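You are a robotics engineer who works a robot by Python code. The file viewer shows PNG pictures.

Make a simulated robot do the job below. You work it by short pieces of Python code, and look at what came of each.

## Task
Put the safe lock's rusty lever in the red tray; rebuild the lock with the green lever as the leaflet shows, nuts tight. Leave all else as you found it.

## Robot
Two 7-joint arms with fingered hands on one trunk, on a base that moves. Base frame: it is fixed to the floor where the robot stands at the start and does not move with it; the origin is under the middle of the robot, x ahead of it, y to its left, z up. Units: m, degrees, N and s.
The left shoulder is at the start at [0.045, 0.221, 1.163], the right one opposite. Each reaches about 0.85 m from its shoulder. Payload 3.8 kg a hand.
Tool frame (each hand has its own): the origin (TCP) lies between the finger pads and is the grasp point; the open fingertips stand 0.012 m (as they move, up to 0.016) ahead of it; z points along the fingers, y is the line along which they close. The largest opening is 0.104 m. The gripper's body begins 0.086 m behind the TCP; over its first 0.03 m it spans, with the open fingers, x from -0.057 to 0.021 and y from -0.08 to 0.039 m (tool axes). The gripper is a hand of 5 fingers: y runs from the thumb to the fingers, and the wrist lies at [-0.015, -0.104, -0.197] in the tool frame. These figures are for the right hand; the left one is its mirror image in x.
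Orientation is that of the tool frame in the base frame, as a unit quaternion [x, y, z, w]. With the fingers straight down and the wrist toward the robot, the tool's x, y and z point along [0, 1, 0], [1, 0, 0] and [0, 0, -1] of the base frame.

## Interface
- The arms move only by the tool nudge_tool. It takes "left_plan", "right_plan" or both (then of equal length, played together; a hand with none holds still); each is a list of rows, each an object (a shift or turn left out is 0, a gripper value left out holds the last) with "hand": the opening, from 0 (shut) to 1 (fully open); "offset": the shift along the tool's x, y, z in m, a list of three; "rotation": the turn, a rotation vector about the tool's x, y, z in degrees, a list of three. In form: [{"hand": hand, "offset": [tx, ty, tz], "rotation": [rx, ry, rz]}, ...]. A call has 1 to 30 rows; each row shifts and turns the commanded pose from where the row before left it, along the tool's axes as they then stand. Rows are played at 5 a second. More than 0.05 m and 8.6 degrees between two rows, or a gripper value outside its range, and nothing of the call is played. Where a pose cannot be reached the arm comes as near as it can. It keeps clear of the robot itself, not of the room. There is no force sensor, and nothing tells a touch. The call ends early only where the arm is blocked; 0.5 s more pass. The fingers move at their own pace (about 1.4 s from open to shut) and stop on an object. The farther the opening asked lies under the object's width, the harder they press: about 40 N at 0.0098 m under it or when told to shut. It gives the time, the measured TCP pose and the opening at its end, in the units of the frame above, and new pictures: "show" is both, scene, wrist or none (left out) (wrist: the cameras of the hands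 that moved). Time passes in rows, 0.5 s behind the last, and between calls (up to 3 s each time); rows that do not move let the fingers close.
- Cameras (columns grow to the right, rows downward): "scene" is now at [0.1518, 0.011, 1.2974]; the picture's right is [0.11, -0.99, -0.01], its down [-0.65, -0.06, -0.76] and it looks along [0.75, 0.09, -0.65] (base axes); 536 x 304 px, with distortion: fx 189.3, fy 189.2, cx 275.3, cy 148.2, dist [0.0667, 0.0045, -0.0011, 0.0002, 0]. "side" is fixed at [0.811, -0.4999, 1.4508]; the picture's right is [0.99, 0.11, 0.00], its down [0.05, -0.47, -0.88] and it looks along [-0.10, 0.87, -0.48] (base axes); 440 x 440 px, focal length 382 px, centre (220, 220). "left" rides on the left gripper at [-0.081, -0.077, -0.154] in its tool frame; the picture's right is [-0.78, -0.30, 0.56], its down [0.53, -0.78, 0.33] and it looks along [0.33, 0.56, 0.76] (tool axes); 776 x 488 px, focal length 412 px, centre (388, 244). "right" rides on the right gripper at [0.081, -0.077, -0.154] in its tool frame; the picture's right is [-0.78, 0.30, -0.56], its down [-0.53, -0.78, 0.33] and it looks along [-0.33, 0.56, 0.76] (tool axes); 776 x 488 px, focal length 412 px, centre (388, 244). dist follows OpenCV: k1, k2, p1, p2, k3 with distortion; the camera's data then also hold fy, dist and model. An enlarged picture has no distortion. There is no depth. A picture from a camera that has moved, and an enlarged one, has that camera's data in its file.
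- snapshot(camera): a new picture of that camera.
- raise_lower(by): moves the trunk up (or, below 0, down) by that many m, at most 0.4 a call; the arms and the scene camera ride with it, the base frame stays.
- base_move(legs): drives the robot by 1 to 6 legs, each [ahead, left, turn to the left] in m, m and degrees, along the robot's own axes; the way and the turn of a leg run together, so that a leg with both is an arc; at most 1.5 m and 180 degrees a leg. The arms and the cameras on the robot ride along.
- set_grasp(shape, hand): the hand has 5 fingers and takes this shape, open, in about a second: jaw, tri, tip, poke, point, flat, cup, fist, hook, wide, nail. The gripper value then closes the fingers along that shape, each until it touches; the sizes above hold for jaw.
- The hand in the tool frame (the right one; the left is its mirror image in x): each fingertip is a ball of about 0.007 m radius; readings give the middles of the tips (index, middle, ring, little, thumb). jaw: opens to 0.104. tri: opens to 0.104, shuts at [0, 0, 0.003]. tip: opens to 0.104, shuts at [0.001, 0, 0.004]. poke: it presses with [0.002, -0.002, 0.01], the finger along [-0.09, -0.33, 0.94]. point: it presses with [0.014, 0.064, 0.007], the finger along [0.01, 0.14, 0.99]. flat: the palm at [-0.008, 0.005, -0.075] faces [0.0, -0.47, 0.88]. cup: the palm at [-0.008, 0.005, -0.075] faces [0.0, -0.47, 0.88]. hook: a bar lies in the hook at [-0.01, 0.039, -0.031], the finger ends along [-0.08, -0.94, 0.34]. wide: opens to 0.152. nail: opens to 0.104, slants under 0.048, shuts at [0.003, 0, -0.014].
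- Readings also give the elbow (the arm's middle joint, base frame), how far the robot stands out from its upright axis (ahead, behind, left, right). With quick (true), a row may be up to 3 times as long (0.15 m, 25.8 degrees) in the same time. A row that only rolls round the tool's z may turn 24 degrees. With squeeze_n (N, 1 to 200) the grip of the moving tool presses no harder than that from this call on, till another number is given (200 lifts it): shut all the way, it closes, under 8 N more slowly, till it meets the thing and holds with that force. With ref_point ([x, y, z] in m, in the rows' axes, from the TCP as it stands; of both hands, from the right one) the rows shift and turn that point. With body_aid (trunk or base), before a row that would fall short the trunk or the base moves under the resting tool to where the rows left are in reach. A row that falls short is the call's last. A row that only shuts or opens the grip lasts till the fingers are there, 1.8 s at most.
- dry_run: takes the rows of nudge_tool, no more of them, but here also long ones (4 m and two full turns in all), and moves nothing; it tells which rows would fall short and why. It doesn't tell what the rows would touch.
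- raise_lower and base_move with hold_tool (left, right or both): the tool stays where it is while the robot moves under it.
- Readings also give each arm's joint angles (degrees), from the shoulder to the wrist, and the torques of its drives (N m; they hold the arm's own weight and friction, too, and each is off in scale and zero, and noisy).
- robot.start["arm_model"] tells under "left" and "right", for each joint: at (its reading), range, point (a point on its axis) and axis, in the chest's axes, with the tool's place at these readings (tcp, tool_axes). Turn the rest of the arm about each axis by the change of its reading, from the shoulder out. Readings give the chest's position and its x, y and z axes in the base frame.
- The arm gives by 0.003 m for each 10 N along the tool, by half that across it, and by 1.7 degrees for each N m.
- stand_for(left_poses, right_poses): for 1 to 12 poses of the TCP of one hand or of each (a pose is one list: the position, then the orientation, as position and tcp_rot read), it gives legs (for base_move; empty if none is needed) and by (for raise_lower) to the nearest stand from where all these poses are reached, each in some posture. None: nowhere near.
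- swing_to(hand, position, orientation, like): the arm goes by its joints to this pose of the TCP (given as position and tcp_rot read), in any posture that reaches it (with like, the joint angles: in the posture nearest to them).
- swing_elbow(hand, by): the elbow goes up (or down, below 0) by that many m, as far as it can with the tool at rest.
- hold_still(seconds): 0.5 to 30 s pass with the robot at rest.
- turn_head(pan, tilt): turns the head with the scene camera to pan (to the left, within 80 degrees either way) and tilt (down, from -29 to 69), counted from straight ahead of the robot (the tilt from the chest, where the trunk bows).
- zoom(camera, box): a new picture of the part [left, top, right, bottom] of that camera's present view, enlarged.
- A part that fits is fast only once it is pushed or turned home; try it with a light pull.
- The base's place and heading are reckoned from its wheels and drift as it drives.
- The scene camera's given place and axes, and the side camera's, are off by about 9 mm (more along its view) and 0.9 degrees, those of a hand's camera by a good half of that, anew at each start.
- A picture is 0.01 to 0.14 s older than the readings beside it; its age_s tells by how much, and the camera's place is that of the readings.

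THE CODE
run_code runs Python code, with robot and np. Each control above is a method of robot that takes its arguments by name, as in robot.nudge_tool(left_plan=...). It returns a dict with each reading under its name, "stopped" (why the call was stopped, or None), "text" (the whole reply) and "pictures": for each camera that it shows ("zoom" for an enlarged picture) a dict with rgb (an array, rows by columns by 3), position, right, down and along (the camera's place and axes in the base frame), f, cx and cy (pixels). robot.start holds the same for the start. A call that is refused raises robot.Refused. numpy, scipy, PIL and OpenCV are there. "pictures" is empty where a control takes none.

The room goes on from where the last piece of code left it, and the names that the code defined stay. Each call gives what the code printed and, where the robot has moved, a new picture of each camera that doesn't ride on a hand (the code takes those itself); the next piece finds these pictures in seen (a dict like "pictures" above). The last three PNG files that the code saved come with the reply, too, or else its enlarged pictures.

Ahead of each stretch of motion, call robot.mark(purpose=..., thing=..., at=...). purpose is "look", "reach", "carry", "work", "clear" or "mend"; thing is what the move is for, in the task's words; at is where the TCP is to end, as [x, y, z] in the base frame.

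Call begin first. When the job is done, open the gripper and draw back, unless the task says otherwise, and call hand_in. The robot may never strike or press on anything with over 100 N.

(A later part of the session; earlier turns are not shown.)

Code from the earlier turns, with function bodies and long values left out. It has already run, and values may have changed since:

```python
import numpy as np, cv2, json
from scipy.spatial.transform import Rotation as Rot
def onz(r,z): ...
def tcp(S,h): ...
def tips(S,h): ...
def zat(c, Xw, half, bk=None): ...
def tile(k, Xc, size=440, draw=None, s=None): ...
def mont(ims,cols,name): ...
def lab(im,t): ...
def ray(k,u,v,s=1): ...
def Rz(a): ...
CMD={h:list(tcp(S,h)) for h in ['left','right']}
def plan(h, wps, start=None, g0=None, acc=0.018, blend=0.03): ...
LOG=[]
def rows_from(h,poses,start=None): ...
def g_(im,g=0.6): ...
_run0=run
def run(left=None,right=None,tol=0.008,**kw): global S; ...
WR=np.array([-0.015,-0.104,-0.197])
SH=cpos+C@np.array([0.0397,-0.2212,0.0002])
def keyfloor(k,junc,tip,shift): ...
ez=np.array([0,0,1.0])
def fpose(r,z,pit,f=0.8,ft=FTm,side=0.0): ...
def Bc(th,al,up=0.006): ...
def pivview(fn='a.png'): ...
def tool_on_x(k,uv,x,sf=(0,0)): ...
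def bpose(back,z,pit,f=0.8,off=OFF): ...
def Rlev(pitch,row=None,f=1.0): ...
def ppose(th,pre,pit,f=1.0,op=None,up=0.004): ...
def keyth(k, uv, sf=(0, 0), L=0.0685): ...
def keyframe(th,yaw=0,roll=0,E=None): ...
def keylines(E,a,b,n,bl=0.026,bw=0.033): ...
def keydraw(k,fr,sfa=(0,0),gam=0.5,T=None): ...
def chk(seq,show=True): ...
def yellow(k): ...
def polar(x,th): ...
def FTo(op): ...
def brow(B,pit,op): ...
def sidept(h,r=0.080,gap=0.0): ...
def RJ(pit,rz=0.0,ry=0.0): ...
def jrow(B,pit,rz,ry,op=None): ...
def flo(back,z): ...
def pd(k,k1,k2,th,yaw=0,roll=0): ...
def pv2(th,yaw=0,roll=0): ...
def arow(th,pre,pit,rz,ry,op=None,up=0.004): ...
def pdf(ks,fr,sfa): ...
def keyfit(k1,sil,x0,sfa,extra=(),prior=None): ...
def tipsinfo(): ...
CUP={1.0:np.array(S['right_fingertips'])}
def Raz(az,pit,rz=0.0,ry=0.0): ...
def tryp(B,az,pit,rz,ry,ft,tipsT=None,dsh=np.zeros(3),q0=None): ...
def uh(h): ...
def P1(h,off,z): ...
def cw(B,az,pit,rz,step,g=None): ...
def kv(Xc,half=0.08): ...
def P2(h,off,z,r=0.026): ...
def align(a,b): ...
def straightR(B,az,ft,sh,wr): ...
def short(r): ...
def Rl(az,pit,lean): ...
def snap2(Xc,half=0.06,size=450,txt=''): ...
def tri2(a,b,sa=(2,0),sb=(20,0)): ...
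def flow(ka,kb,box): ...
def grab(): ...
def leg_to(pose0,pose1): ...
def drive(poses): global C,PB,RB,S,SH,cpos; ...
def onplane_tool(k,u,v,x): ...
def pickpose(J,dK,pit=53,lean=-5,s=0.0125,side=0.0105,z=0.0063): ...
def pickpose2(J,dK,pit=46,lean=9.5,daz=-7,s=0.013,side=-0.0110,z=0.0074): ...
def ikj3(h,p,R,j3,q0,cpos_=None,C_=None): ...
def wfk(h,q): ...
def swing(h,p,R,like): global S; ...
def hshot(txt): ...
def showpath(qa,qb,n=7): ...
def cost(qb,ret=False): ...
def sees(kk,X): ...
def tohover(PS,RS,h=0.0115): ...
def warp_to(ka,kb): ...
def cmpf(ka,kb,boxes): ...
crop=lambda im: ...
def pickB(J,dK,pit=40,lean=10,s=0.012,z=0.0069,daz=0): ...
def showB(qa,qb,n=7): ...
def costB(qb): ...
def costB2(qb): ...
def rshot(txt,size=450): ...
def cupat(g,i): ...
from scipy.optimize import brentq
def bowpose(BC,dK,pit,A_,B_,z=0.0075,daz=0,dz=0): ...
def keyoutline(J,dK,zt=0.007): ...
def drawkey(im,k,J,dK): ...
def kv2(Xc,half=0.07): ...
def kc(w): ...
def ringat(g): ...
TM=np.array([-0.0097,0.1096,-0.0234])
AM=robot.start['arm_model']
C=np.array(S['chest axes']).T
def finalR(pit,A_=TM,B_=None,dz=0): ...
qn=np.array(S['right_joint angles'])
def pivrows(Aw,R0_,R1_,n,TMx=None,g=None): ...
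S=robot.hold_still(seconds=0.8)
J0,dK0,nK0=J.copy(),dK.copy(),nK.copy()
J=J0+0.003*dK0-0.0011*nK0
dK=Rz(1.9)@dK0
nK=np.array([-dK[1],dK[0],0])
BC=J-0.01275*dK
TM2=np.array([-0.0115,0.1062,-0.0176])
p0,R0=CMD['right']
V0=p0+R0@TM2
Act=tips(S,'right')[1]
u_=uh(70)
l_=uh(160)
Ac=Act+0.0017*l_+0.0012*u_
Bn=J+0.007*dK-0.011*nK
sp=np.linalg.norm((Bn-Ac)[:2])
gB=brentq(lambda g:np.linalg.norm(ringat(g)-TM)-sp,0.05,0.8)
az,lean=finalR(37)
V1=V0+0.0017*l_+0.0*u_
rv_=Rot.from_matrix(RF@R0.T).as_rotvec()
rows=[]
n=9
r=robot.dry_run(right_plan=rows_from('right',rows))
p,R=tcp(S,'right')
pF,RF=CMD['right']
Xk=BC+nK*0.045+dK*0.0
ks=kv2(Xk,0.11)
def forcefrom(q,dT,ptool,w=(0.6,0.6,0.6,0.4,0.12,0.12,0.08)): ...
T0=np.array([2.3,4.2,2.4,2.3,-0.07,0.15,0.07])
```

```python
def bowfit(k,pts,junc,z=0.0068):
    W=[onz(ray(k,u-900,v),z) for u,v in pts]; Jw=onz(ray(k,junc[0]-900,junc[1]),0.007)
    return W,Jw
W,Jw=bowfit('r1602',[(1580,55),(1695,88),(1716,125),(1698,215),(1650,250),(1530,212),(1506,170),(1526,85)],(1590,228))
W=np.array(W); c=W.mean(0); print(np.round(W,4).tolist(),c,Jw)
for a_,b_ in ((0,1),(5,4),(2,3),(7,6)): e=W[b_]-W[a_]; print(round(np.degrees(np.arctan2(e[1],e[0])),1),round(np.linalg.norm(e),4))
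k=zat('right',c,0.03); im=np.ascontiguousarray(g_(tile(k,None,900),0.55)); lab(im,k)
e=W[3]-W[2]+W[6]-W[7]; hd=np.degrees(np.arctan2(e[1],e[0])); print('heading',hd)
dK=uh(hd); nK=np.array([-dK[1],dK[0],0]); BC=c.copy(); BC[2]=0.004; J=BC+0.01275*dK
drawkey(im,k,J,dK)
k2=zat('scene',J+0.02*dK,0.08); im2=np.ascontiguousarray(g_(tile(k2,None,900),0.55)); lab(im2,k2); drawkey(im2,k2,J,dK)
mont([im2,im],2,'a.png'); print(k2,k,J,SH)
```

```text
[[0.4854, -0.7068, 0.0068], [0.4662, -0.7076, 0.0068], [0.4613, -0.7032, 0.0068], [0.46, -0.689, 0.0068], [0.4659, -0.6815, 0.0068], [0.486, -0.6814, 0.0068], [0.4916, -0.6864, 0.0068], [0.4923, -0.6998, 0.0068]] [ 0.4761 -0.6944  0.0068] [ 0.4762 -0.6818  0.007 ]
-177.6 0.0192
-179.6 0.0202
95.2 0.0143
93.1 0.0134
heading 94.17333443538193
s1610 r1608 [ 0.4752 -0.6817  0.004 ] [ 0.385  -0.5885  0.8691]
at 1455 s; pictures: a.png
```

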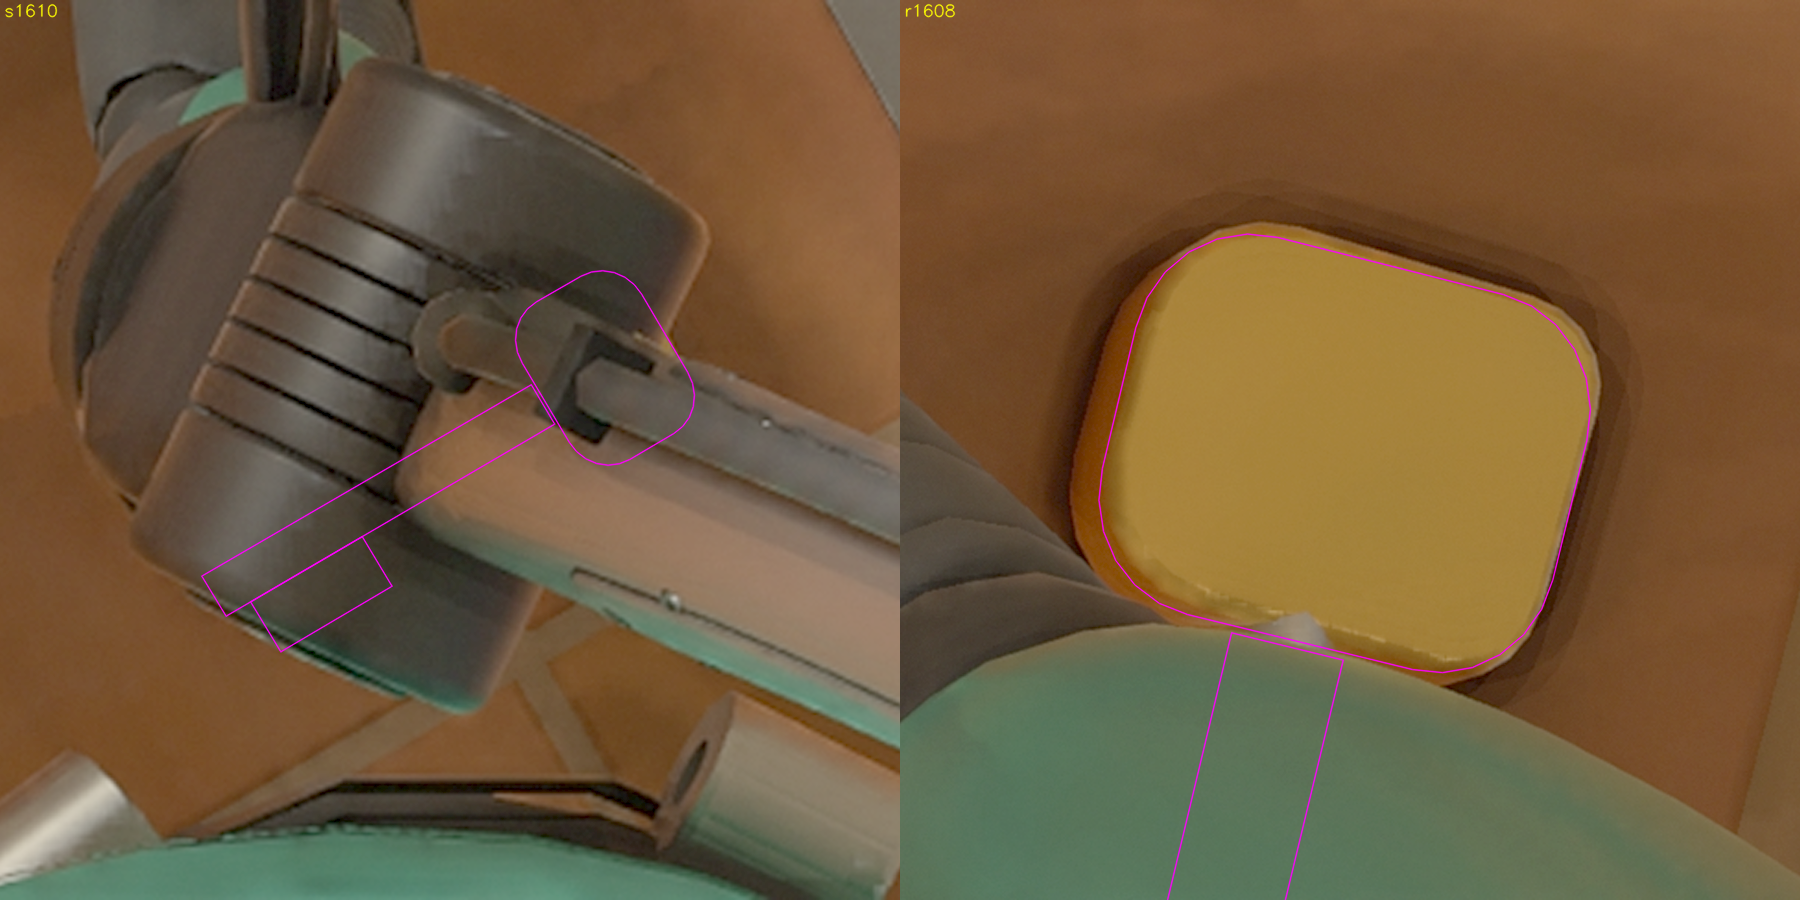

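```python
dK=uh(93); nK=np.array([-dK[1],dK[0],0]); BC=np.array([0.4761,-0.6944,0.004]); J=BC+0.013*dK
TM=np.array([-0.0096,0.1096,-0.0236]); TR=np.array([-0.0379,0.1003,-0.0272]); FD=np.array([0,0.85,0.53])
qn=np.array(S['right_joint angles'])
def strain(Aw,az,pit,l,dl,press,kdef=0.56):
    # actual pose with the planted middle tip at Aw (contact level), spread dl in m; returns command and actual pose
    tm=TM+np.array([dl,0,0])-FD*dl**2/0.18
    Ra=Rl(az,pit,l); pa=Aw-Ra@tm; W=pa+Ra@WR
    Rc=Rl(az,pit,l-kdef*dl*1000); Wc=W-ez*press
    return Wc-Rc@WR,Rc,pa,Ra
Aw=J-0.0345*dK-0.005*nK; Aw[2]=0.0073
for az in (-10,0,10):
  for pit in (44,48,51,55):
    out=[]; q0=np.array([25,10,-20,35,0,-10,60.])
    for l,dl in ((-3,0),(1,0.009),(9.5,0.0125),(12.5,0.004)):
        pc,Rc,pa,Ra=strain(Aw,az,pit,l,dl,0.005,0.56 if dl!=0.004 else 0)
        q,er=ikj3('right',pc,Rc,-20,q0); q0=q; out.append((round(np.linalg.norm(pc+Rc@WR-SH),3),np.round(q[[3,4,5,6]]).astype(int).tolist()))
    print(az,pit,out,'ring',kc(pa+Ra@(TR+[-0.004,0,0])))
```

```text
-10 44 [(np.float64(0.624), [11, 82, -15, 138]), (np.float64(0.62), [23, 60, -16, 162]), (np.float64(0.622), [19, 23, -15, 195]), (np.float64(0.622), [17, -8, -19, 224])] ring (1.0, -17.5, 8.2)
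-10 48 [(np.float64(0.618), [26, 71, -12, 152]), (np.float64(0.614), [31, 54, -13, 169]), (np.float64(0.616), [29, 10, -14, 210]), (np.float64(0.616), [28, -17, -20, 234])] ring (1.2, -16.9, 8.5)
-10 51 [(np.float64(0.615), [30, 73, -9, 151]), (np.float64(0.61), [34, 52, -9, 172]), (np.float64(0.612), [32, -2, -12, 222]), (np.float64(0.613), [32, -26, -20, 242])] ring (1.3, -16.4, 8.6)
-10 55 [(np.float64(0.612), [33, 94, -4, 130]), (np.float64(0.608), [37, 51, -4, 173]), (np.float64(0.61), [35, -26, -10, 246]), (np.float64(0.61), [34, -40, -19, 256])] ring (1.5, -15.8, 8.8)
0 44 [(np.float64(0.623), [13, 79, -17, 132]), (np.float64(0.618), [26, 58, -18, 154]), (np.float64(0.619), [25, 21, -16, 188]), (np.float64(0.619), [24, -11, -19, 218])] ring (2.6, -11.1, 8.2)
0 48 [(np.float64(0.618), [26, 75, -14, 139]), (np.float64(0.613), [32, 59, -14, 155]), (np.float64(0.613), [31, 13, -13, 198]), (np.float64(0.614), [31, -20, -18, 227])] ring (2.7, -10.5, 8.5)
0 51 [(np.float64(0.615), [30, 82, -11, 132]), (np.float64(0.61), [35, 64, -10, 151]), (np.float64(0.61), [34, 4, -10, 207]), (np.float64(0.611), [34, -30, -17, 237])] ring (2.8, -10.0, 8.6)
0 55 [(np.float64(0.613), [32, 108, -8, 107]), (np.float64(0.608), [36, 84, -6, 131]), (np.float64(0.608), [36, 159, 6, 52]), (np.float64(0.609), [36, 133, 15, 73])] ring (2.8, -9.3, 8.8)
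10 44 [(np.float64(0.622), [18, 72, -18, 129]), (np.float64(0.616), [28, 57, -19, 146]), (np.float64(0.616), [29, 21, -16, 179]), (np.float64(0.616), [28, -14, -18, 211])] ring (3.1, -4.6, 8.2)
10 48 [(np.float64(0.617), [27, 76, -15, 127]), (np.float64(0.612), [33, 62, -15, 142]), (np.float64(0.611), [34, 18, -12, 183]), (np.float64(0.611), [33, -23, -16, 220])] ring (3.1, -3.9, 8.5)
10 51 [(np.float64(0.615), [29, 87, -13, 118]), (np.float64(0.609), [35, 71, -12, 134]), (np.float64(0.609), [36, 14, -9, 187]), (np.float64(0.609), [35, -33, -14, 231])] ring (3.1, -3.5, 8.6)
10 55 [(np.float64(0.614), [31, 111, -11, 95]), (np.float64(0.608), [36, 96, -9, 110]), (np.float64(0.608), [37, 181, 3, 21]), (np.float64(0.608), [36, 125, 12, 72])] ring (3.0, -2.8, 8.8)
at 1455 s; pictures: none, as the robot has not moved
```

```python
for az,pit in ((3,49),(15,49)):
  print('az',az,'pit',pit)
  for j3 in (-130,-110,-90,-70,-50,-20,0,20,40,60):
    for br in (0,1):
        out=[]; q0=np.array([25,10,j3,33,70,-14,120-1.1*(j3+20)]) if br==0 else np.array([25,10,j3,33,-110,14,-60-1.1*(j3+20)])
        for l,dl in ((-3,0),(1,0.009),(9.5,0.0125),(12.5,0.004)):
            pc,Rc,pa,Ra=strain(Aw,az,pit,l,dl,0.005,0.56 if dl!=0.004 else 0)
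            q,er=ikj3('right',pc,Rc,j3,q0); q0=q; out.append(np.round(q[[4,5,6]]).astype(int).tolist())
        o=np.array(out); ok=(np.abs(o[:,0]).max()<160)&(np.abs(o[:,2]).max()<168)
        if ok or br==0: print(j3,br,'OK' if ok else '--',np.round(q[:4]),out,'elb',np.round(wfk('right',q)[2][3],2))
```

```text
az 3 pit 49
-130 0 -- [  51.   20. -130.   33.] [[-80, -13, 390], [-62, -13, 372], [-18, -15, 329], [6, -22, 304]] elb [ 0.47 -0.66  0.6 ]
-110 0 -- [  46.   23. -110.   33.] [[-97, -9, 390], [-69, -8, 361], [-17, -13, 309], [0, -22, 291]] elb [ 0.46 -0.67  0.6 ]
-90 0 -- [ 40.  24. -90.  33.] [[-129, -5, 404], [-70, -4, 346], [-14, -12, 288], [-6, -22, 278]] elb [ 0.44 -0.67  0.59]
-70 0 -- [ 34.  23. -70.  33.] [[-22, 4, 280], [46, -1, 212], [-8, -11, 264], [-12, -21, 265]] elb [ 0.42 -0.67  0.59]
-50 0 -- [ 29.  20. -50.  33.] [[108, -7, 132], [71, -6, 169], [0, -11, 237], [-17, -20, 251]] elb [ 0.4  -0.67  0.59]
-20 0 -- [ 23.  13. -20.  33.] [[78, -13, 133], [62, -13, 150], [12, -12, 196], [-24, -17, 228]] elb [ 0.38 -0.65  0.58]
0 0 -- [22.  7.  0. 33.] [[63, -18, 128], [53, -18, 138], [17, -13, 170], [-27, -15, 210]] elb [ 0.38 -0.63  0.58]
20 0 -- [23.  1. 20. 33.] [[50, -21, 120], [43, -22, 127], [18, -15, 148], [-26, -12, 189]] elb [ 0.38 -0.6   0.58]
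40 0 OK [27. -4. 40. 33.] [[38, -25, 111], [33, -26, 116], [17, -17, 128], [-21, -10, 163]] elb [ 0.39 -0.58  0.58]
60 0 OK [31. -8. 60. 33.] [[26, -27, 102], [22, -28, 105], [14, -18, 110], [-8, -9, 130]] elb [ 0.4  -0.57  0.58]
az 15 pit 49
-130 0 -- [  50.   21. -130.   35.] [[90, 13, 209], [109, 13, 189], [152, 16, 146], [174, 23, 124]] elb [ 0.47 -0.66  0.6 ]
-110 0 -- [  45.   24. -110.   35.] [[-112, -9, 393], [-82, -8, 363], [-28, -14, 308], [-12, -23, 290]] elb [ 0.45 -0.67  0.6 ]
-90 0 -- [ 38.  25. -90.  35.] [[-151, -6, 414], [-101, -3, 364], [-24, -11, 286], [-17, -21, 277]] elb [ 0.43 -0.68  0.59]
-70 0 -- [ 32.  24. -70.  35.] [[-29, 6, 275], [-70, 2, 316], [-15, -9, 259], [-21, -20, 263]] elb [ 0.41 -0.68  0.59]
-50 0 -- [ 27.  21. -50.  35.] [[111, -9, 116], [84, -7, 144], [1, -9, 225], [-25, -17, 248]] elb [ 0.39 -0.67  0.59]
-20 0 -- [ 21.  13. -20.  35.] [[80, -16, 119], [66, -15, 134], [22, -11, 175], [-26, -14, 220]] elb [ 0.37 -0.65  0.58]
0 0 -- [20.  7.  0. 35.] [[64, -20, 115], [55, -20, 124], [27, -13, 148], [-22, -11, 195]] elb [ 0.36 -0.63  0.58]
20 0 OK [21.  0. 20. 35.] [[50, -24, 108], [44, -25, 114], [28, -16, 127], [-11, -10, 163]] elb [ 0.36 -0.6   0.58]
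40 0 OK [24. -5. 40. 35.] [[37, -27, 100], [33, -28, 104], [25, -19, 109], [5, -9, 126]] elb [ 0.37 -0.58  0.58]
60 0 OK [29. -9. 60. 35.] [[24, -30, 92], [22, -31, 94], [20, -21, 93], [18, -10, 93]] elb [ 0.39 -0.57  0.58]
at 1455 s; pictures: none, as the robot has not moved
```

```python
AZ,PIT=5,49
Aw=J-0.0350*dK-0.0055*nK; Aw[2]=0.0073
pc0,Rc0,_,_=strain(Aw,AZ,PIT,-3,0,0.0)
for hov in (0.02,0.03):
    qh,er=ikj3('right',pc0+ez*hov,Rc0,55,np.array([30,-8,55,40,27,-30,105.])); print(np.round(qh),er)
    qn=np.array(S['right_joint angles'])
    print([kc(wfk('right',qn+(qh-qn)*t)[0]+wfk('right',qn+(qh-qn)*t)[1]@TM) for t in np.linspace(0,1,9)])
    print([round(float((CUP[1.0]@wfk('right',qn+(qh-qn)*t)[1].T+wfk('right',qn+(qh-qn)*t)[0])[:,2].min()*1000)) for t in np.linspace(0,1,9)])
for l,dl in ((-3,0),(-2,0.005),(1,0.009),(5,0.012),(9.5,0.0125),(12.5,0.004)):
    pc,Rc,pa,Ra=strain(Aw,AZ,PIT,l,dl,0.005); print(l,dl,'ring',kc(pa+Ra@TR),'little',kc(pa+Ra@CUP[1.0][3]),'index',kc(pa+Ra@CUP[1.0][0]),'virtual',kc(pc+Rc@TM))
```

```text
[ 25.  -6.  55.  47.  22. -36. 110.] 3.236023261744162e-13
[(7.2, -47.7, 22.9), (-16.5, -51.7, 26.4), (-34.8, -49.7, 28.9), (-47.2, -43.7, 30.2), (-53.7, -35.5, 30.4), (-54.8, -26.5, 29.9), (-51.3, -18.0, 29.0), (-44.3, -10.9, 28.0), (-35.1, -5.5, 27.2)]
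[23, 27, 30, 31, 31, 31, 30, 29, 28]
[ 24.  -8.  55.  52.  20. -39. 112.] 1.8016312611524818e-13
[(7.2, -47.7, 22.9), (-12.7, -53.6, 27.5), (-28.5, -53.5, 31.0), (-39.6, -48.9, 33.4), (-46.0, -41.5, 34.9), (-47.9, -32.6, 35.6), (-46.1, -23.2, 36.1), (-41.5, -14.1, 36.5), (-35.1, -5.5, 37.2)]
[23, 28, 32, 34, 36, 36, 37, 37, 38]
-3 0 ring (-7.1, -7.9, 18.1) little (17.6, -14.7, 45.6) index (-63.5, -10.4, 17.4) virtual (-35.0, -5.5, 2.3)
-2 0.005 ring (-1.9, -7.7, 17.7) little (23.3, -14.4, 44.7) index (-58.3, -10.2, 17.9) virtual (-16.6, -4.8, 2.9)
1 0.009 ring (2.5, -7.5, 15.6) little (29.1, -14.2, 41.2) index (-53.8, -10.0, 18.7) virtual (-1.8, -4.3, 1.9)
5 0.012 ring (6.0, -7.3, 12.3) little (34.3, -13.9, 36.1) index (-50.0, -9.8, 19.4) virtual (9.1, -3.8, -1.1)
9.5 0.0125 ring (6.7, -7.3, 9.0) little (36.8, -13.8, 30.5) index (-48.5, -9.8, 20.4) virtual (10.5, -3.8, -4.8)
12.5 0.004 ring (-1.4, -7.7, 9.4) little (29.8, -14.2, 29.3) index (-55.9, -10.2, 23.7) virtual (-20.6, -5.0, -1.0)
at 1455 s; pictures: none, as the robot has not moved
```

```python
AZ=0.5
Aw=J-0.0345*dK-0.007*nK; Aw[2]=0.0073
pc0,Rc0,_,_=strain(Aw,AZ,PIT,-3,0,0.0)
qh,er=ikj3('right',pc0+ez*0.014,Rc0,58,np.array([30,-8,55,40,27,-30,105.])); print(np.round(qh),er)
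qn=np.array(S['right_joint angles'])
zs=[round(float((CUP[1.0]@wfk('right',qn+(qh-qn)*t)[1].T+wfk('right',qn+(qh-qn)*t)[0])[:,2].min()*1000)) for t in np.linspace(0,1,9)]; print(zs); assert min(zs)>19
robot.mark(purpose='mend',thing='key',at=[float(x) for x in pc0])
swing('right',pc0+ez*0.014,Rc0,qh); tipsinfo(); print([kc(w) for w in tips(S,'right')[:4]])
ks=kv2(BC+dK*0.02); print(ks)
```

```text
[ 27.  -5.  58.  43.  21. -34. 112.] 5.817425757476428e-10
[23, 27, 29, 30, 30, 28, 26, 24, 22]
right t=1457.0 cmd=[ 0.574  -0.7278  0.0879] err_mm=[ 1.1 -0.7 -0.3] err_deg=[ 0.1   0.46 -0.06] w=0.0584 q=[21.7, 0.1, 39.4, 43.4, 29.3, -31.0, 124.3] tq=[0.49, 3.69, 1.7, 4.57, -0.19, 0.07, 0.09] stopped=None
cup 0.0584 [[0.02, 0.0978, -0.0282], [-0.0091, 0.1104, -0.0243], [-0.038, 0.1, -0.0264], [-0.0649, 0.0764, -0.0387], [0.0541, 0.0404, -0.0342]] spacing [0.0319 0.0308 0.0378] L [0.2654 0.2754 0.2669 0.2451 0.2283]
[(-65.4, -10.5, 32.0), (-35.4, -6.4, 21.5), (-7.4, -13.0, 32.3), (17.8, -20.6, 59.5)]
['s1612', 'r1614']
at 1457 s; pictures: scene, side, a.png
```

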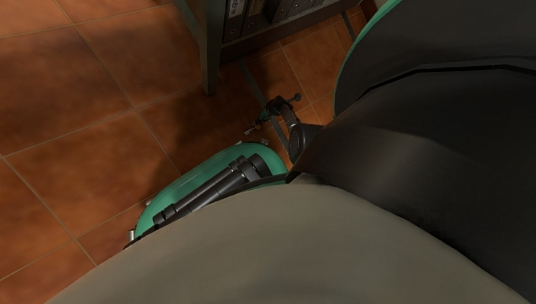

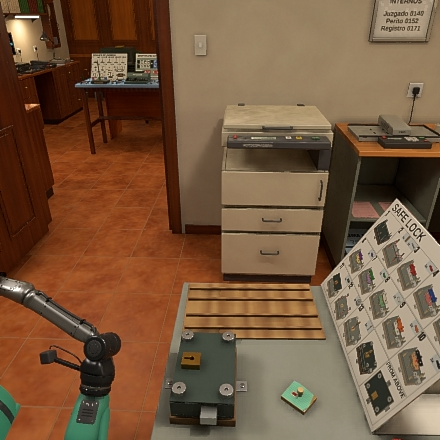

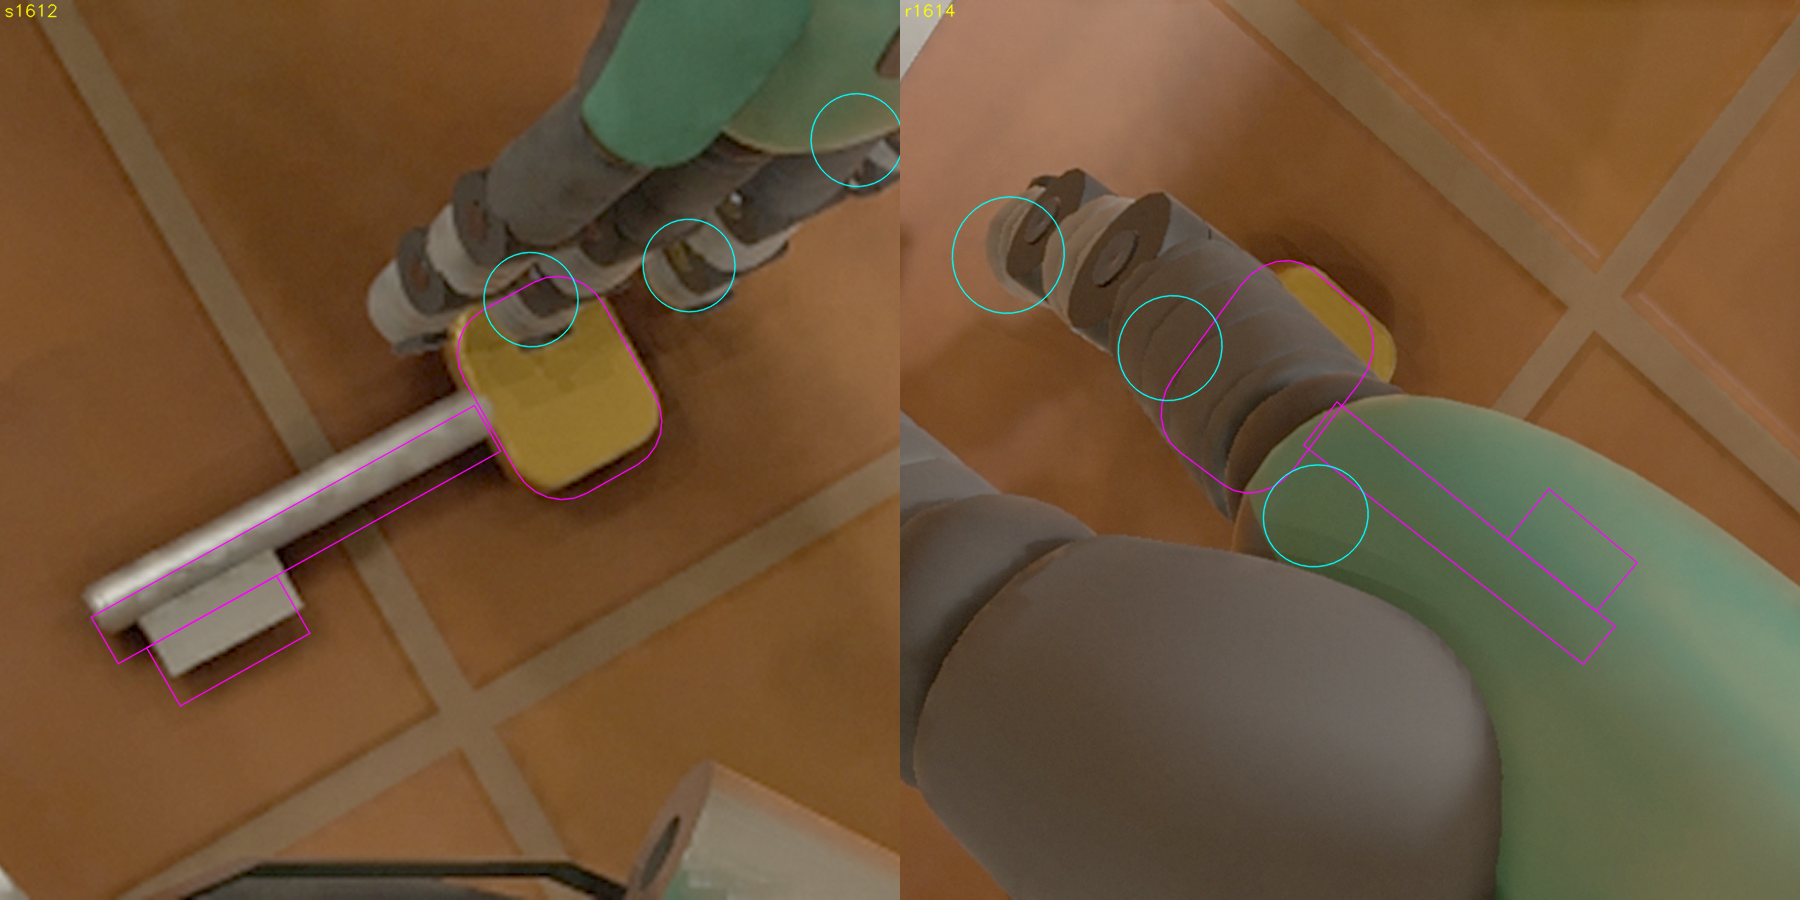

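```python
J,Tp,dK=keyfloor(ks[0],(484,415),(98,612),(0,0)); J=Tp-0.0685*dK*0.5-(Tp-J)*0.5; nK=np.array([-dK[1],dK[0],0]); BC=J-0.013*dK
print('end edge',kc(onz(ray(ks[0],634,365),0.006)),'shoulder',kc(onz(ray(ks[0],512,470),0.004)),'side',kc(onz(ray(ks[0],600,466),0.006)))
print([kc(w) for w in tips(S,'right')[:4]])
HD=np.degrees(np.arctan2(dK[1],dK[0])); AZ=HD-92.5
Aw=J-0.0342*dK-0.0065*nK; Aw[2]=0.0073
seq=[(-3,0,0.0),(-3,0,0.005),(-2,0.005,0.005),(1,0.009,0.005),(5,0.011,0.005),(9.5,0.011,0.005)]
wps=[strain(Aw,AZ,PIT,l,dl,pr)[:2]+(None,0.006) for l,dl,pr in seq]
pc,Rc,_,_=strain(Aw,AZ,PIT,12.5,0.004,0.003,0); wps+=[(pc,Rc,None,0.006),(pc+ez*0.04,Rc,None,0.01)]
rows=plan('right',wps,blend=0.001); print(len(rows))
rows=[(w[0],w[1],None) for w in wps]
r=robot.dry_run(right_plan=rows_from('right',rows)); print(r['text'][:900])
q0=np.array(S['right_joint angles'])
for w in wps: q0,er=ikj3('right',w[0],w[1],40,q0); print(np.round(q0),round(np.linalg.norm(w[0]+w[1]@WR-SH),4))
```

```text
junction [ 0.4774 -0.6819  0.004 ] tip [ 0.476  -0.6141  0.004 ] len 0.0678 az 91.2
end edge (-24.2, 3.7, 6.0) shoulder (0.5, 9.4, 4.0) side (-11.7, 15.0, 6.0)
[(-64.1, -10.6, 32.0), (-34.4, -5.6, 21.5), (-6.1, -11.3, 32.3), (19.3, -18.0, 59.5)]
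29
right hand would fall short: row 7, 8 (row 7: the arm would meet the robot's body; short by 0.012 m and 4.0 degrees; another posture of the arm reaches the last pose; with body_aid the robot looks for a place from which the rows are in reach)
right fingertips at the last pose, as now bent (base frame): [[0.488, -0.739, 0.061], [0.484, -0.713, 0.043], [0.49, -0.683, 0.046], [0.497, -0.651, 0.066], [0.521, -0.762, 0.116]]
[ 26.   3.  40.  32.  34. -26. 119.] 0.6124
[ 28.   5.  40.  27.  38. -24. 116.] 0.6172
[ 27.   3.  40.  29.  37. -25. 117.] 0.615
[ 27.   1.  40.  32.  32. -25. 121.] 0.6123
[ 27.  -2.  40.  33.  25. -21. 127.] 0.6113
[ 27.  -3.  40.  32.  12. -16. 137.] 0.6127
[ 27.  -4.  40.  33. -26. -12. 172.] 0.6115
[ 18. -13.  40.  58. -13. -23. 157.] 0.5724
at 1457 s; pictures: scene, side
```

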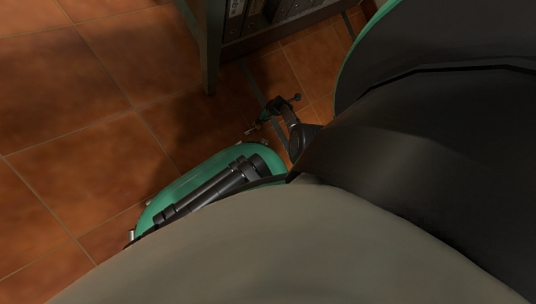

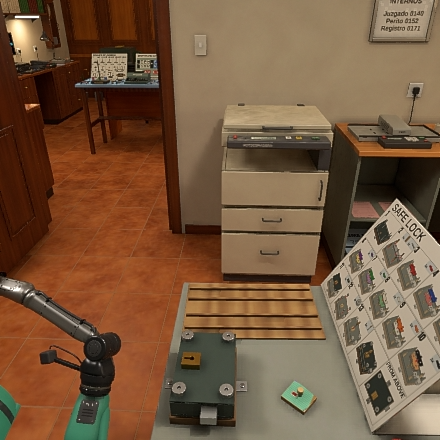

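```python
def seqwps(Aw,AZ,PIT,lf=12.5):
    seq=[(-3,0,-0.008),(-3,0,0.0),(-3,0,0.005),(-2,0.005,0.005),(1,0.009,0.005),(5,0.011,0.005),(9.5,0.011,0.005)]
    w=[strain(Aw,AZ,PIT,l,dl,pr)[:2]+(None,) for l,dl,pr in seq]
    pc,Rc,_,_=strain(Aw,AZ,PIT,lf,0.004,0.003,0)
    return w+[(pc,Rc,None),(pc+ez*0.01,Rc,None),(pc+ez*0.025,Rc,None),(pc+ez*0.05,Rc,None)]
for nm,nA,daz in (('front',-0.0065,-92.5),('rear',0.006,-77),('rear2',0.002,-72)):
    for pit in (45,47,49,52):
        A_=J-0.0335*dK+nA*nK; A_[2]=0.0073
        w=seqwps(A_,HD+daz,pit); r=robot.dry_run(right_plan=rows_from('right',w)); t=r['text'].split('\n')[0]
        print(nm,pit,'max reach',round(max(np.linalg.norm(x[0]+x[1]@WR-SH) for x in w),4),t[:110] if 'fall short' in t else 'OK',np.round(ikj3('right',w[7][0],w[7][1],35,np.array([27,-4,35,33,0,-12,140.]))[0]))
```

```text
front 45 max reach 0.6221 right hand would fall short: row 9, 10, 11 (row 9: the arm would meet the robot's body; short by 0.008 m and 0 [ 30.  -1.  35.  28. -32. -16. 182.]
front 47 max reach 0.6193 right hand would fall short: row 8, 9, 10, 11 (row 8: the arm would meet the robot's body; short by 0.012 m an [ 28.  -2.  35.  31. -29. -14. 180.]
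front 49 max reach 0.6171 right hand would fall short: row 8, 9, 10, 11 (row 8: the arm would meet the robot's body; short by 0.012 m an [ 26.  -3.  35.  33. -27. -12. 178.]
front 52 max reach 0.6145 right hand would fall short: row 8, 9, 10, 11 (row 8: the arm would meet the robot's body; short by 0.013 m an [ 24.  -4.  35.  36. -23.  -9. 174.]
rear 45 max reach 0.6183 OK [ 24.  -4.  35.  34. -16. -13. 153.]
rear 47 max reach 0.6163 OK [ 23.  -5.  35.  36.  -8. -11. 145.]
rear 49 max reach 0.6148 OK [ 21.  -5.  35.  38.   2. -10. 135.]
rear 52 max reach 0.6134 OK [ 19.  -5.  35.  39.  25.  -8. 113.]
rear2 45 max reach 0.6185 OK [ 24.  -4.  35.  35. -11. -12. 143.]
rear2 47 max reach 0.6167 OK [ 22.  -5.  35.  36.  -1. -11. 133.]
rear2 49 max reach 0.6153 OK [ 21.  -5.  35.  38.  11. -10. 121.]
rear2 52 max reach 0.6141 OK [19. -5. 35. 39. 36. -9. 97.]
at 1457 s; pictures: scene, side
```

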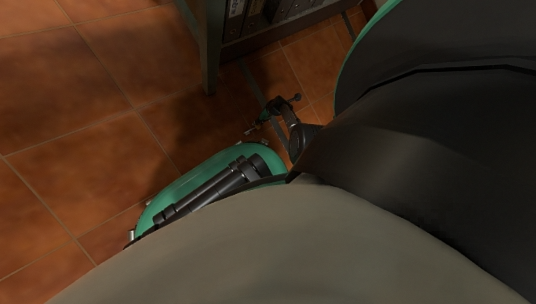

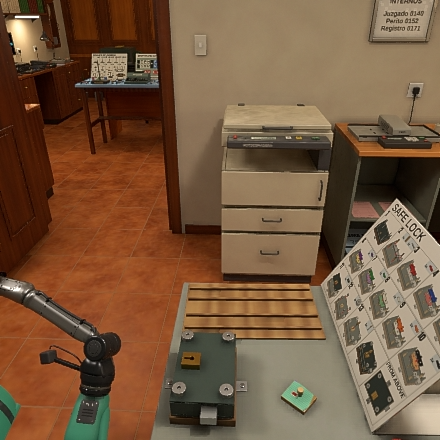

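```python
AZ,PIT=HD-75.5,49
Aw=J-0.0338*dK+0.005*nK; Aw[2]=0.0073
def st():
    t=np.array(S['right_fingertips']); T=tips(S,'right'); p,R=tcp(S,'right')
    print('tool mid',t[1].tolist(),'ring',t[2].tolist(),'sp',round(np.linalg.norm(t[1]-t[2])*1000,1),'| mid',kc(T[1]),'ring',kc(T[2]),'| lean',round(np.degrees(np.arcsin(R[2,0])),1),'pitch',round(np.degrees(np.arctan2(-R[2,1],-R[2,2])),1))
p0,R0,_,_=strain(Aw,AZ,PIT,-3,0,0.0)
rows=plan('right',[(p0+ez*0.010,R0,None,0.025),(p0+ez*0.001,R0,None,0.005)],blend=0.004)+[(p0-ez*0.002,R0,None),(p0-ez*0.0045,R0,None)]
print([kc(p+R@TM) for p,R,g in rows])
_run0(right=rows); st()
p1,R1,_,_=strain(Aw,AZ,PIT,-2,0.005,0.0048)
_run0(right=plan('right',[(p1,R1,None,0.005)])); st()
ks=kv2(BC+dK*0.02); print(ks)
```

```text
[(-33.4, -3.3, 20.5), (-33.6, 0.2, 19.3), (-33.7, 3.2, 18.2), (-33.9, 4.8, 17.0), (-33.8, 5.0, 13.3), (-33.8, 5.0, 8.3), (-33.8, 5.0, 5.3), (-33.8, 5.0, 2.8)]
right t=1459.0 cmd=[ 0.563  -0.7045  0.0694] err_mm=[ 0.5 -2.4  1.1] err_deg=[-0.44  1.15 -0.22] w=0.0586 q=[24.9, 4.8, 34.0, 31.4, 37.4, -28.0, 106.0] tq=[-1.73, 2.39, 1.62, -0.5, -0.37, 0.15, -0.01] stopped=None
tool mid [-0.0101, 0.109, -0.0232] ring [-0.038, 0.1, -0.0264] sp 29.5 | mid (-35.7, 5.4, 6.0) ring (-8.2, 8.5, 16.2) | lean -2.9 pitch 47.8
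right t=1460.3 cmd=[ 0.5586 -0.6888  0.0693] err_mm=[ 0.8 -3.7  1.3] err_deg=[-0.69  0.7   0.29] w=0.0585 q=[23.3, 3.2, 33.9, 34.3, 37.7, -29.4, 105.8] tq=[0.62, 1.35, 1.35, 0.62, 0.35, -0.9, 0.26] stopped=None
tool mid [-0.0065, 0.1098, -0.0246] ring [-0.038, 0.1, -0.0264] sp 33.0 | mid (-24.2, 9.7, 5.9) ring (6.9, 12.5, 16.8) | lean -4.3 pitch 48.1
['s1616', 'r1618']
at 1460 s; pictures: scene, side, a.png
```

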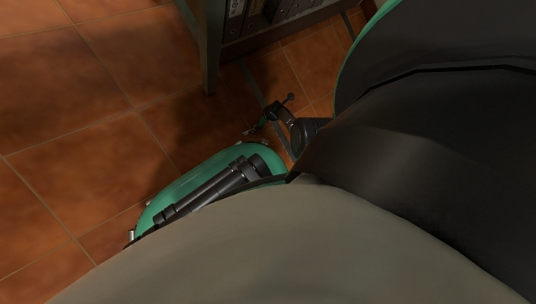

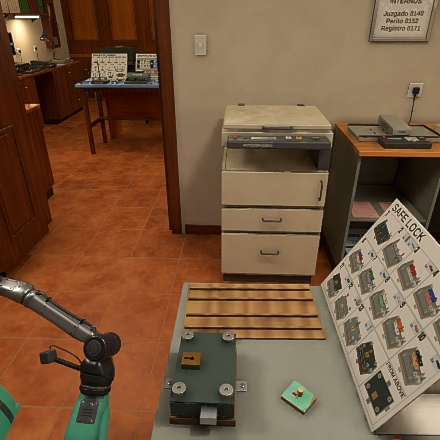

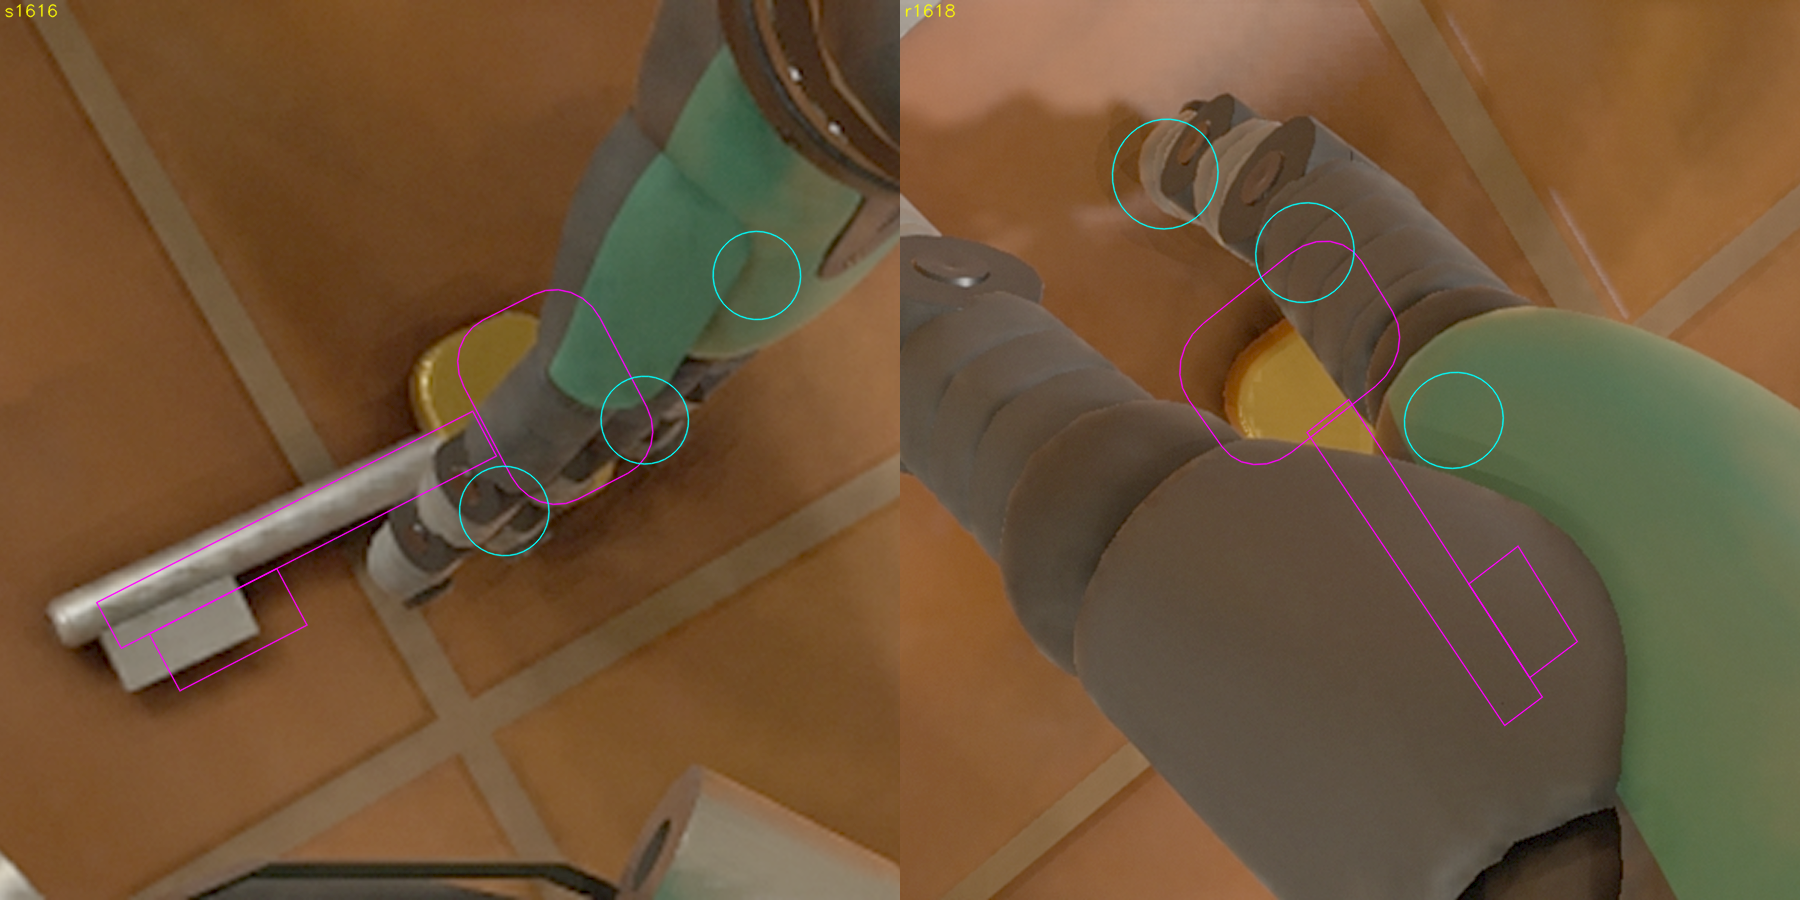

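```python
def axes_pts(q):
    m=AM['right']; R=np.eye(3); t=np.zeros(3); out=[]
    for i in range(7):
        a=np.array(m['axis'][i]); a/=np.linalg.norm(a); p=np.array(m['point'][i])
        ax=C@(R@a); pt=C@(R@p+t)
        Ri=Rot.from_rotvec(a*np.radians(q[i]-m['at'][i])).as_matrix(); t=R@(p-Ri@p)+t; R=R@Ri
        out.append((ax,pt,C@R))
    return out
def regr(q):
    A=axes_pts(q); Y=np.zeros((7,21+7))
    for j in range(7):
        for k in range(j,7):
            for c in range(3): Y[j,3*k+c]=A[j][0]@np.cross(A[k][2][:,c],ez)*9.81
        Y[j,21+j]=1
    return Y
L_=[x for x in LOG[-330:] if x[0]=='right']; print(len(L_))
Q=np.array([x[6] for x in L_]); TQ=np.array([x[7] for x in L_]); Ez=np.array([x[1][2] for x in L_]); ok=Ez<0.6
Q,TQ=Q[ok],TQ[ok]; Y=np.array([regr(q) for q in Q]); sig=np.array([0.4,0.4,0.4,0.3,0.08,0.08,0.05]); w=np.ones(len(Q))
for it in range(30):
    A_=(Y/sig[None,:,None]*w[:,None,None]).reshape(-1,28); b_=(TQ/sig*w[:,None]).ravel()
    th=np.linalg.solve(A_.T@A_+np.eye(28)*0.5,A_.T@b_); res=(TQ-Y@th)/sig; d=np.sqrt((res**2).mean(1)); w=1/(1+(d/1.3)**4)**0.5
print('free fraction',(d<1.6).mean(),len(Q))
def fest(x,pt=TM):
    q=np.array(x[6]); dT=np.array(x[7])-regr(q)@th; F,Ft,r=forcefrom(q,dT,pt,w=sig*1.5); return np.round(dT,1),F,Ft,r
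for x in [x for x in LOG if x[0]=='right'][-22:]:
    dT,F,Ft,r=fest(x); print(np.round(x[3],1),'dT',dT,'F',F,'res',np.round(np.abs(r).max(),1))
```

```text
111
free fraction 0.6306306306306306 111
[ 1.5 -0.8 -0. ] dT [-0.3  0.3  0.5 -0.1  0.1  0.   0. ] F [0.1 0.5 0. ] res 0.4
[ 0.4 -0.   0.6] dT [-0.4  0.8 -0.3 -0.1  0.1  0.1 -0. ] F [-0.8  0.4  3.2] res 0.7
[-0.4  0.8  0.7] dT [-0.3 -0.4  0.5  0.3 -0.1 -0.  -0.1] F [ 0.8 -0.5 -4.4] res 0.6
[ 0.  -2.6  0.9] dT [ 0.2 -2.  -0.5 -0.4  0.3  0.5  0.1] F [-2.  -1.  11.5] res 0.3
[ 0.  -2.7  1.1] dT [-0.3 -1.5 -0.9  0.1  0.4  0.5  0.1] F [-1.8 -1.2 10.9] res 0.4
[-0.8 -0.8  0. ] dT [-0.1  0.3  0.1 -0.2  0.1 -0.  -0. ] F [-0.3  0.4  1.8] res 0.1
[-0.9 -1.1  0.3] dT [ 0.2  0.1 -0.1 -0.2  0.   0.  -0. ] F [-0.6  0.3  2.1] res 0.2
[0. 0. 0.] dT [ 0.   0.  -0.2 -0.4  0.   0.1  0.1] F [-0.8  0.4  4.5] res 0.2
[-2.2 -1.5 -1.4] dT [ 0.6 -1.4 -0.6  0.2  0.   0.2 -0. ] F [-0.8 -0.9  4.2] res 0.5
[-0.1 -5.2 -3.7] dT [ 0.  -2.  -1.1 -0.4  0.3  1.1 -0.2] F [-2.8 -0.1 23.2] res 0.7
[ -3.6 -12.5  -6. ] dT [ 2.5 -9.8 -1.4  5.2  1.6  2.8 -0.2] F [-7.4 -8.8 36.8] res 1.3
[ 0.1  0.2 -1.7] dT [-0.7  0.7  0.6  0.2  0.1  0.1 -0. ] F [-0.1  0.3  1. ] res 0.6
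[-0.2 -0.2 -1.5] dT [ 0.  -0.1 -0.1 -0.5  0.  -0.  -0. ] F [0.1 0.3 2.1] res 0.3
[ 2.1 -1.5 -2.3] dT [-2.2  1.6 -0.5 -3.8 -0.3  0.2 -0.2] F [ 0.4  4.6 18.4] res 1.0
[ 1.5 -4.3 -2.2] dT [-1.5 -0.5 -0.6 -1.8  0.   0.9 -0.1] F [-1.7  2.2 24.6] res 0.3
[ 2.2 -3.4 -3.1] dT [-1.5  1.  -0.7 -2.3 -0.3  0.6 -0.1] F [-1.   3.7 18.8] res 0.6
[-1.2 -1.9  1.7] dT [-0.2 -2.7 -0.6  0.1  0.2  0.8  0.1] F [-0.9 -2.6  6.5] res 0.4
[ 1.4 -1.4  3.8] dT [-1.7  2.8  1.8 -3.5  0.3 -0.9  0.2] F [ 0.9  5.7 13.4] res 1.4
[-1.3 -1.7 -0. ] dT [-0.4  0.5 -0.4  0.6  0.   0.1 -0. ] F [-0.3 -0.2 -0.3] res 0.6
[ 1.1 -0.7 -0.3] dT [-0.6 -0.4 -0.2  0.5 -0.2 -0.1 -0. ] F [ 0.6  0.2 -1.8] res 0.7
[ 0.5 -2.4  1.1] dT [-2.9 -2.2 -0.3 -3.7 -0.3  0.1 -0.1] F [ 2.3  0.9 20.4] res 0.6
[ 0.8 -3.7  1.3] dT [-0.3 -2.8 -0.5 -2.7  0.4 -0.9  0.2] F [ 1.2 -3.4  4.4] res 0.8
at 1460 s; pictures: none, as the robot has not moved
```

```python
J,Tp,dK=keyfloor(ks[0],(445,452),(58,626),(0,0)); J=Tp-0.0685*dK; nK=np.array([-dK[1],dK[0],0]); BC=J-0.013*dK; st()
LF=uh(AZ+90); FW=uh(AZ)
p,R=CMD['right']
rows=[(p-ez*0.002,R,None),(p-ez*0.004,R,None)]
r=robot.dry_run(right_plan=rows_from('right',rows+[(p-ez*0.008+LF*0.01,R,None)])); print(short(r),np.linalg.norm(p-ez*0.004+R@WR-SH))
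_run0(right=rows); st(); print(fest(LOG[-1])[:2])
p,R=CMD['right']
_run0(right=[(p+LF*0.003,R,None),(p+LF*0.006,R,None)]); st(); print(fest(LOG[-1])[:2])
ks=kv2(BC+dK*0.02); print(ks)
```

```text
junction [ 0.4774 -0.6751  0.004 ] tip [ 0.4792 -0.6066  0.004 ] len 0.0685 az 88.5
tool mid [-0.0065, 0.1098, -0.0246] ring [-0.038, 0.1, -0.0264] sp 33.0 | mid (-31.8, 8.4, 5.9) ring (-0.9, 12.6, 16.8) | lean -4.3 pitch 48.1
OK 0.6160778923539754
right t=1461.2 cmd=[ 0.5586 -0.6888  0.0653] err_mm=[ 2.3 -4.5  1.2] err_deg=[-0.85  2.75 -0.09] w=0.0585 q=[25.8, 4.6, 33.1, 30.3, 34.8, -29.1, 109.3] tq=[-3.13, 0.67, 1.43, -2.74, -0.48, -0.12, -0.02] stopped=None
tool mid [-0.015, 0.1119, -0.0257] ring [-0.038, 0.1, -0.0264] sp 25.9 | mid (-24.7, 13.9, 5.1) ring (-1.2, 12.9, 16.0) | lean -4.7 pitch 46.1
(array([-4.4, -3.7, -0.4, -5.8, -0.4, -0.1, -0.1]), array([ 4.5,  0. , 26.9]))
right t=1462.1 cmd=[ 0.557  -0.683   0.0653] err_mm=[ 3.  -3.2 -0.1] err_deg=[-1.02  3.6   1.08] w=0.0585 q=[25.9, 4.0, 32.5, 30.7, 32.2, -29.5, 111.0] tq=[-2.73, 2.41, 1.53, -2.49, -0.61, 1.0, -0.1] stopped=None
tool mid [-0.0096, 0.1118, -0.0273] ring [-0.038, 0.1, -0.0264] sp 30.8 | mid (-25.3, 15.0, 6.1) ring (3.7, 15.0, 16.2) | lean -4.8 pitch 45.2
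(array([-4.1, -1.7, -0.2, -5.6, -0.5,  1. , -0.2]), array([ 3.2,  2.7, 35.7]))
['s1620', 'r1622']
at 1462 s; pictures: scene, side, a.png
```

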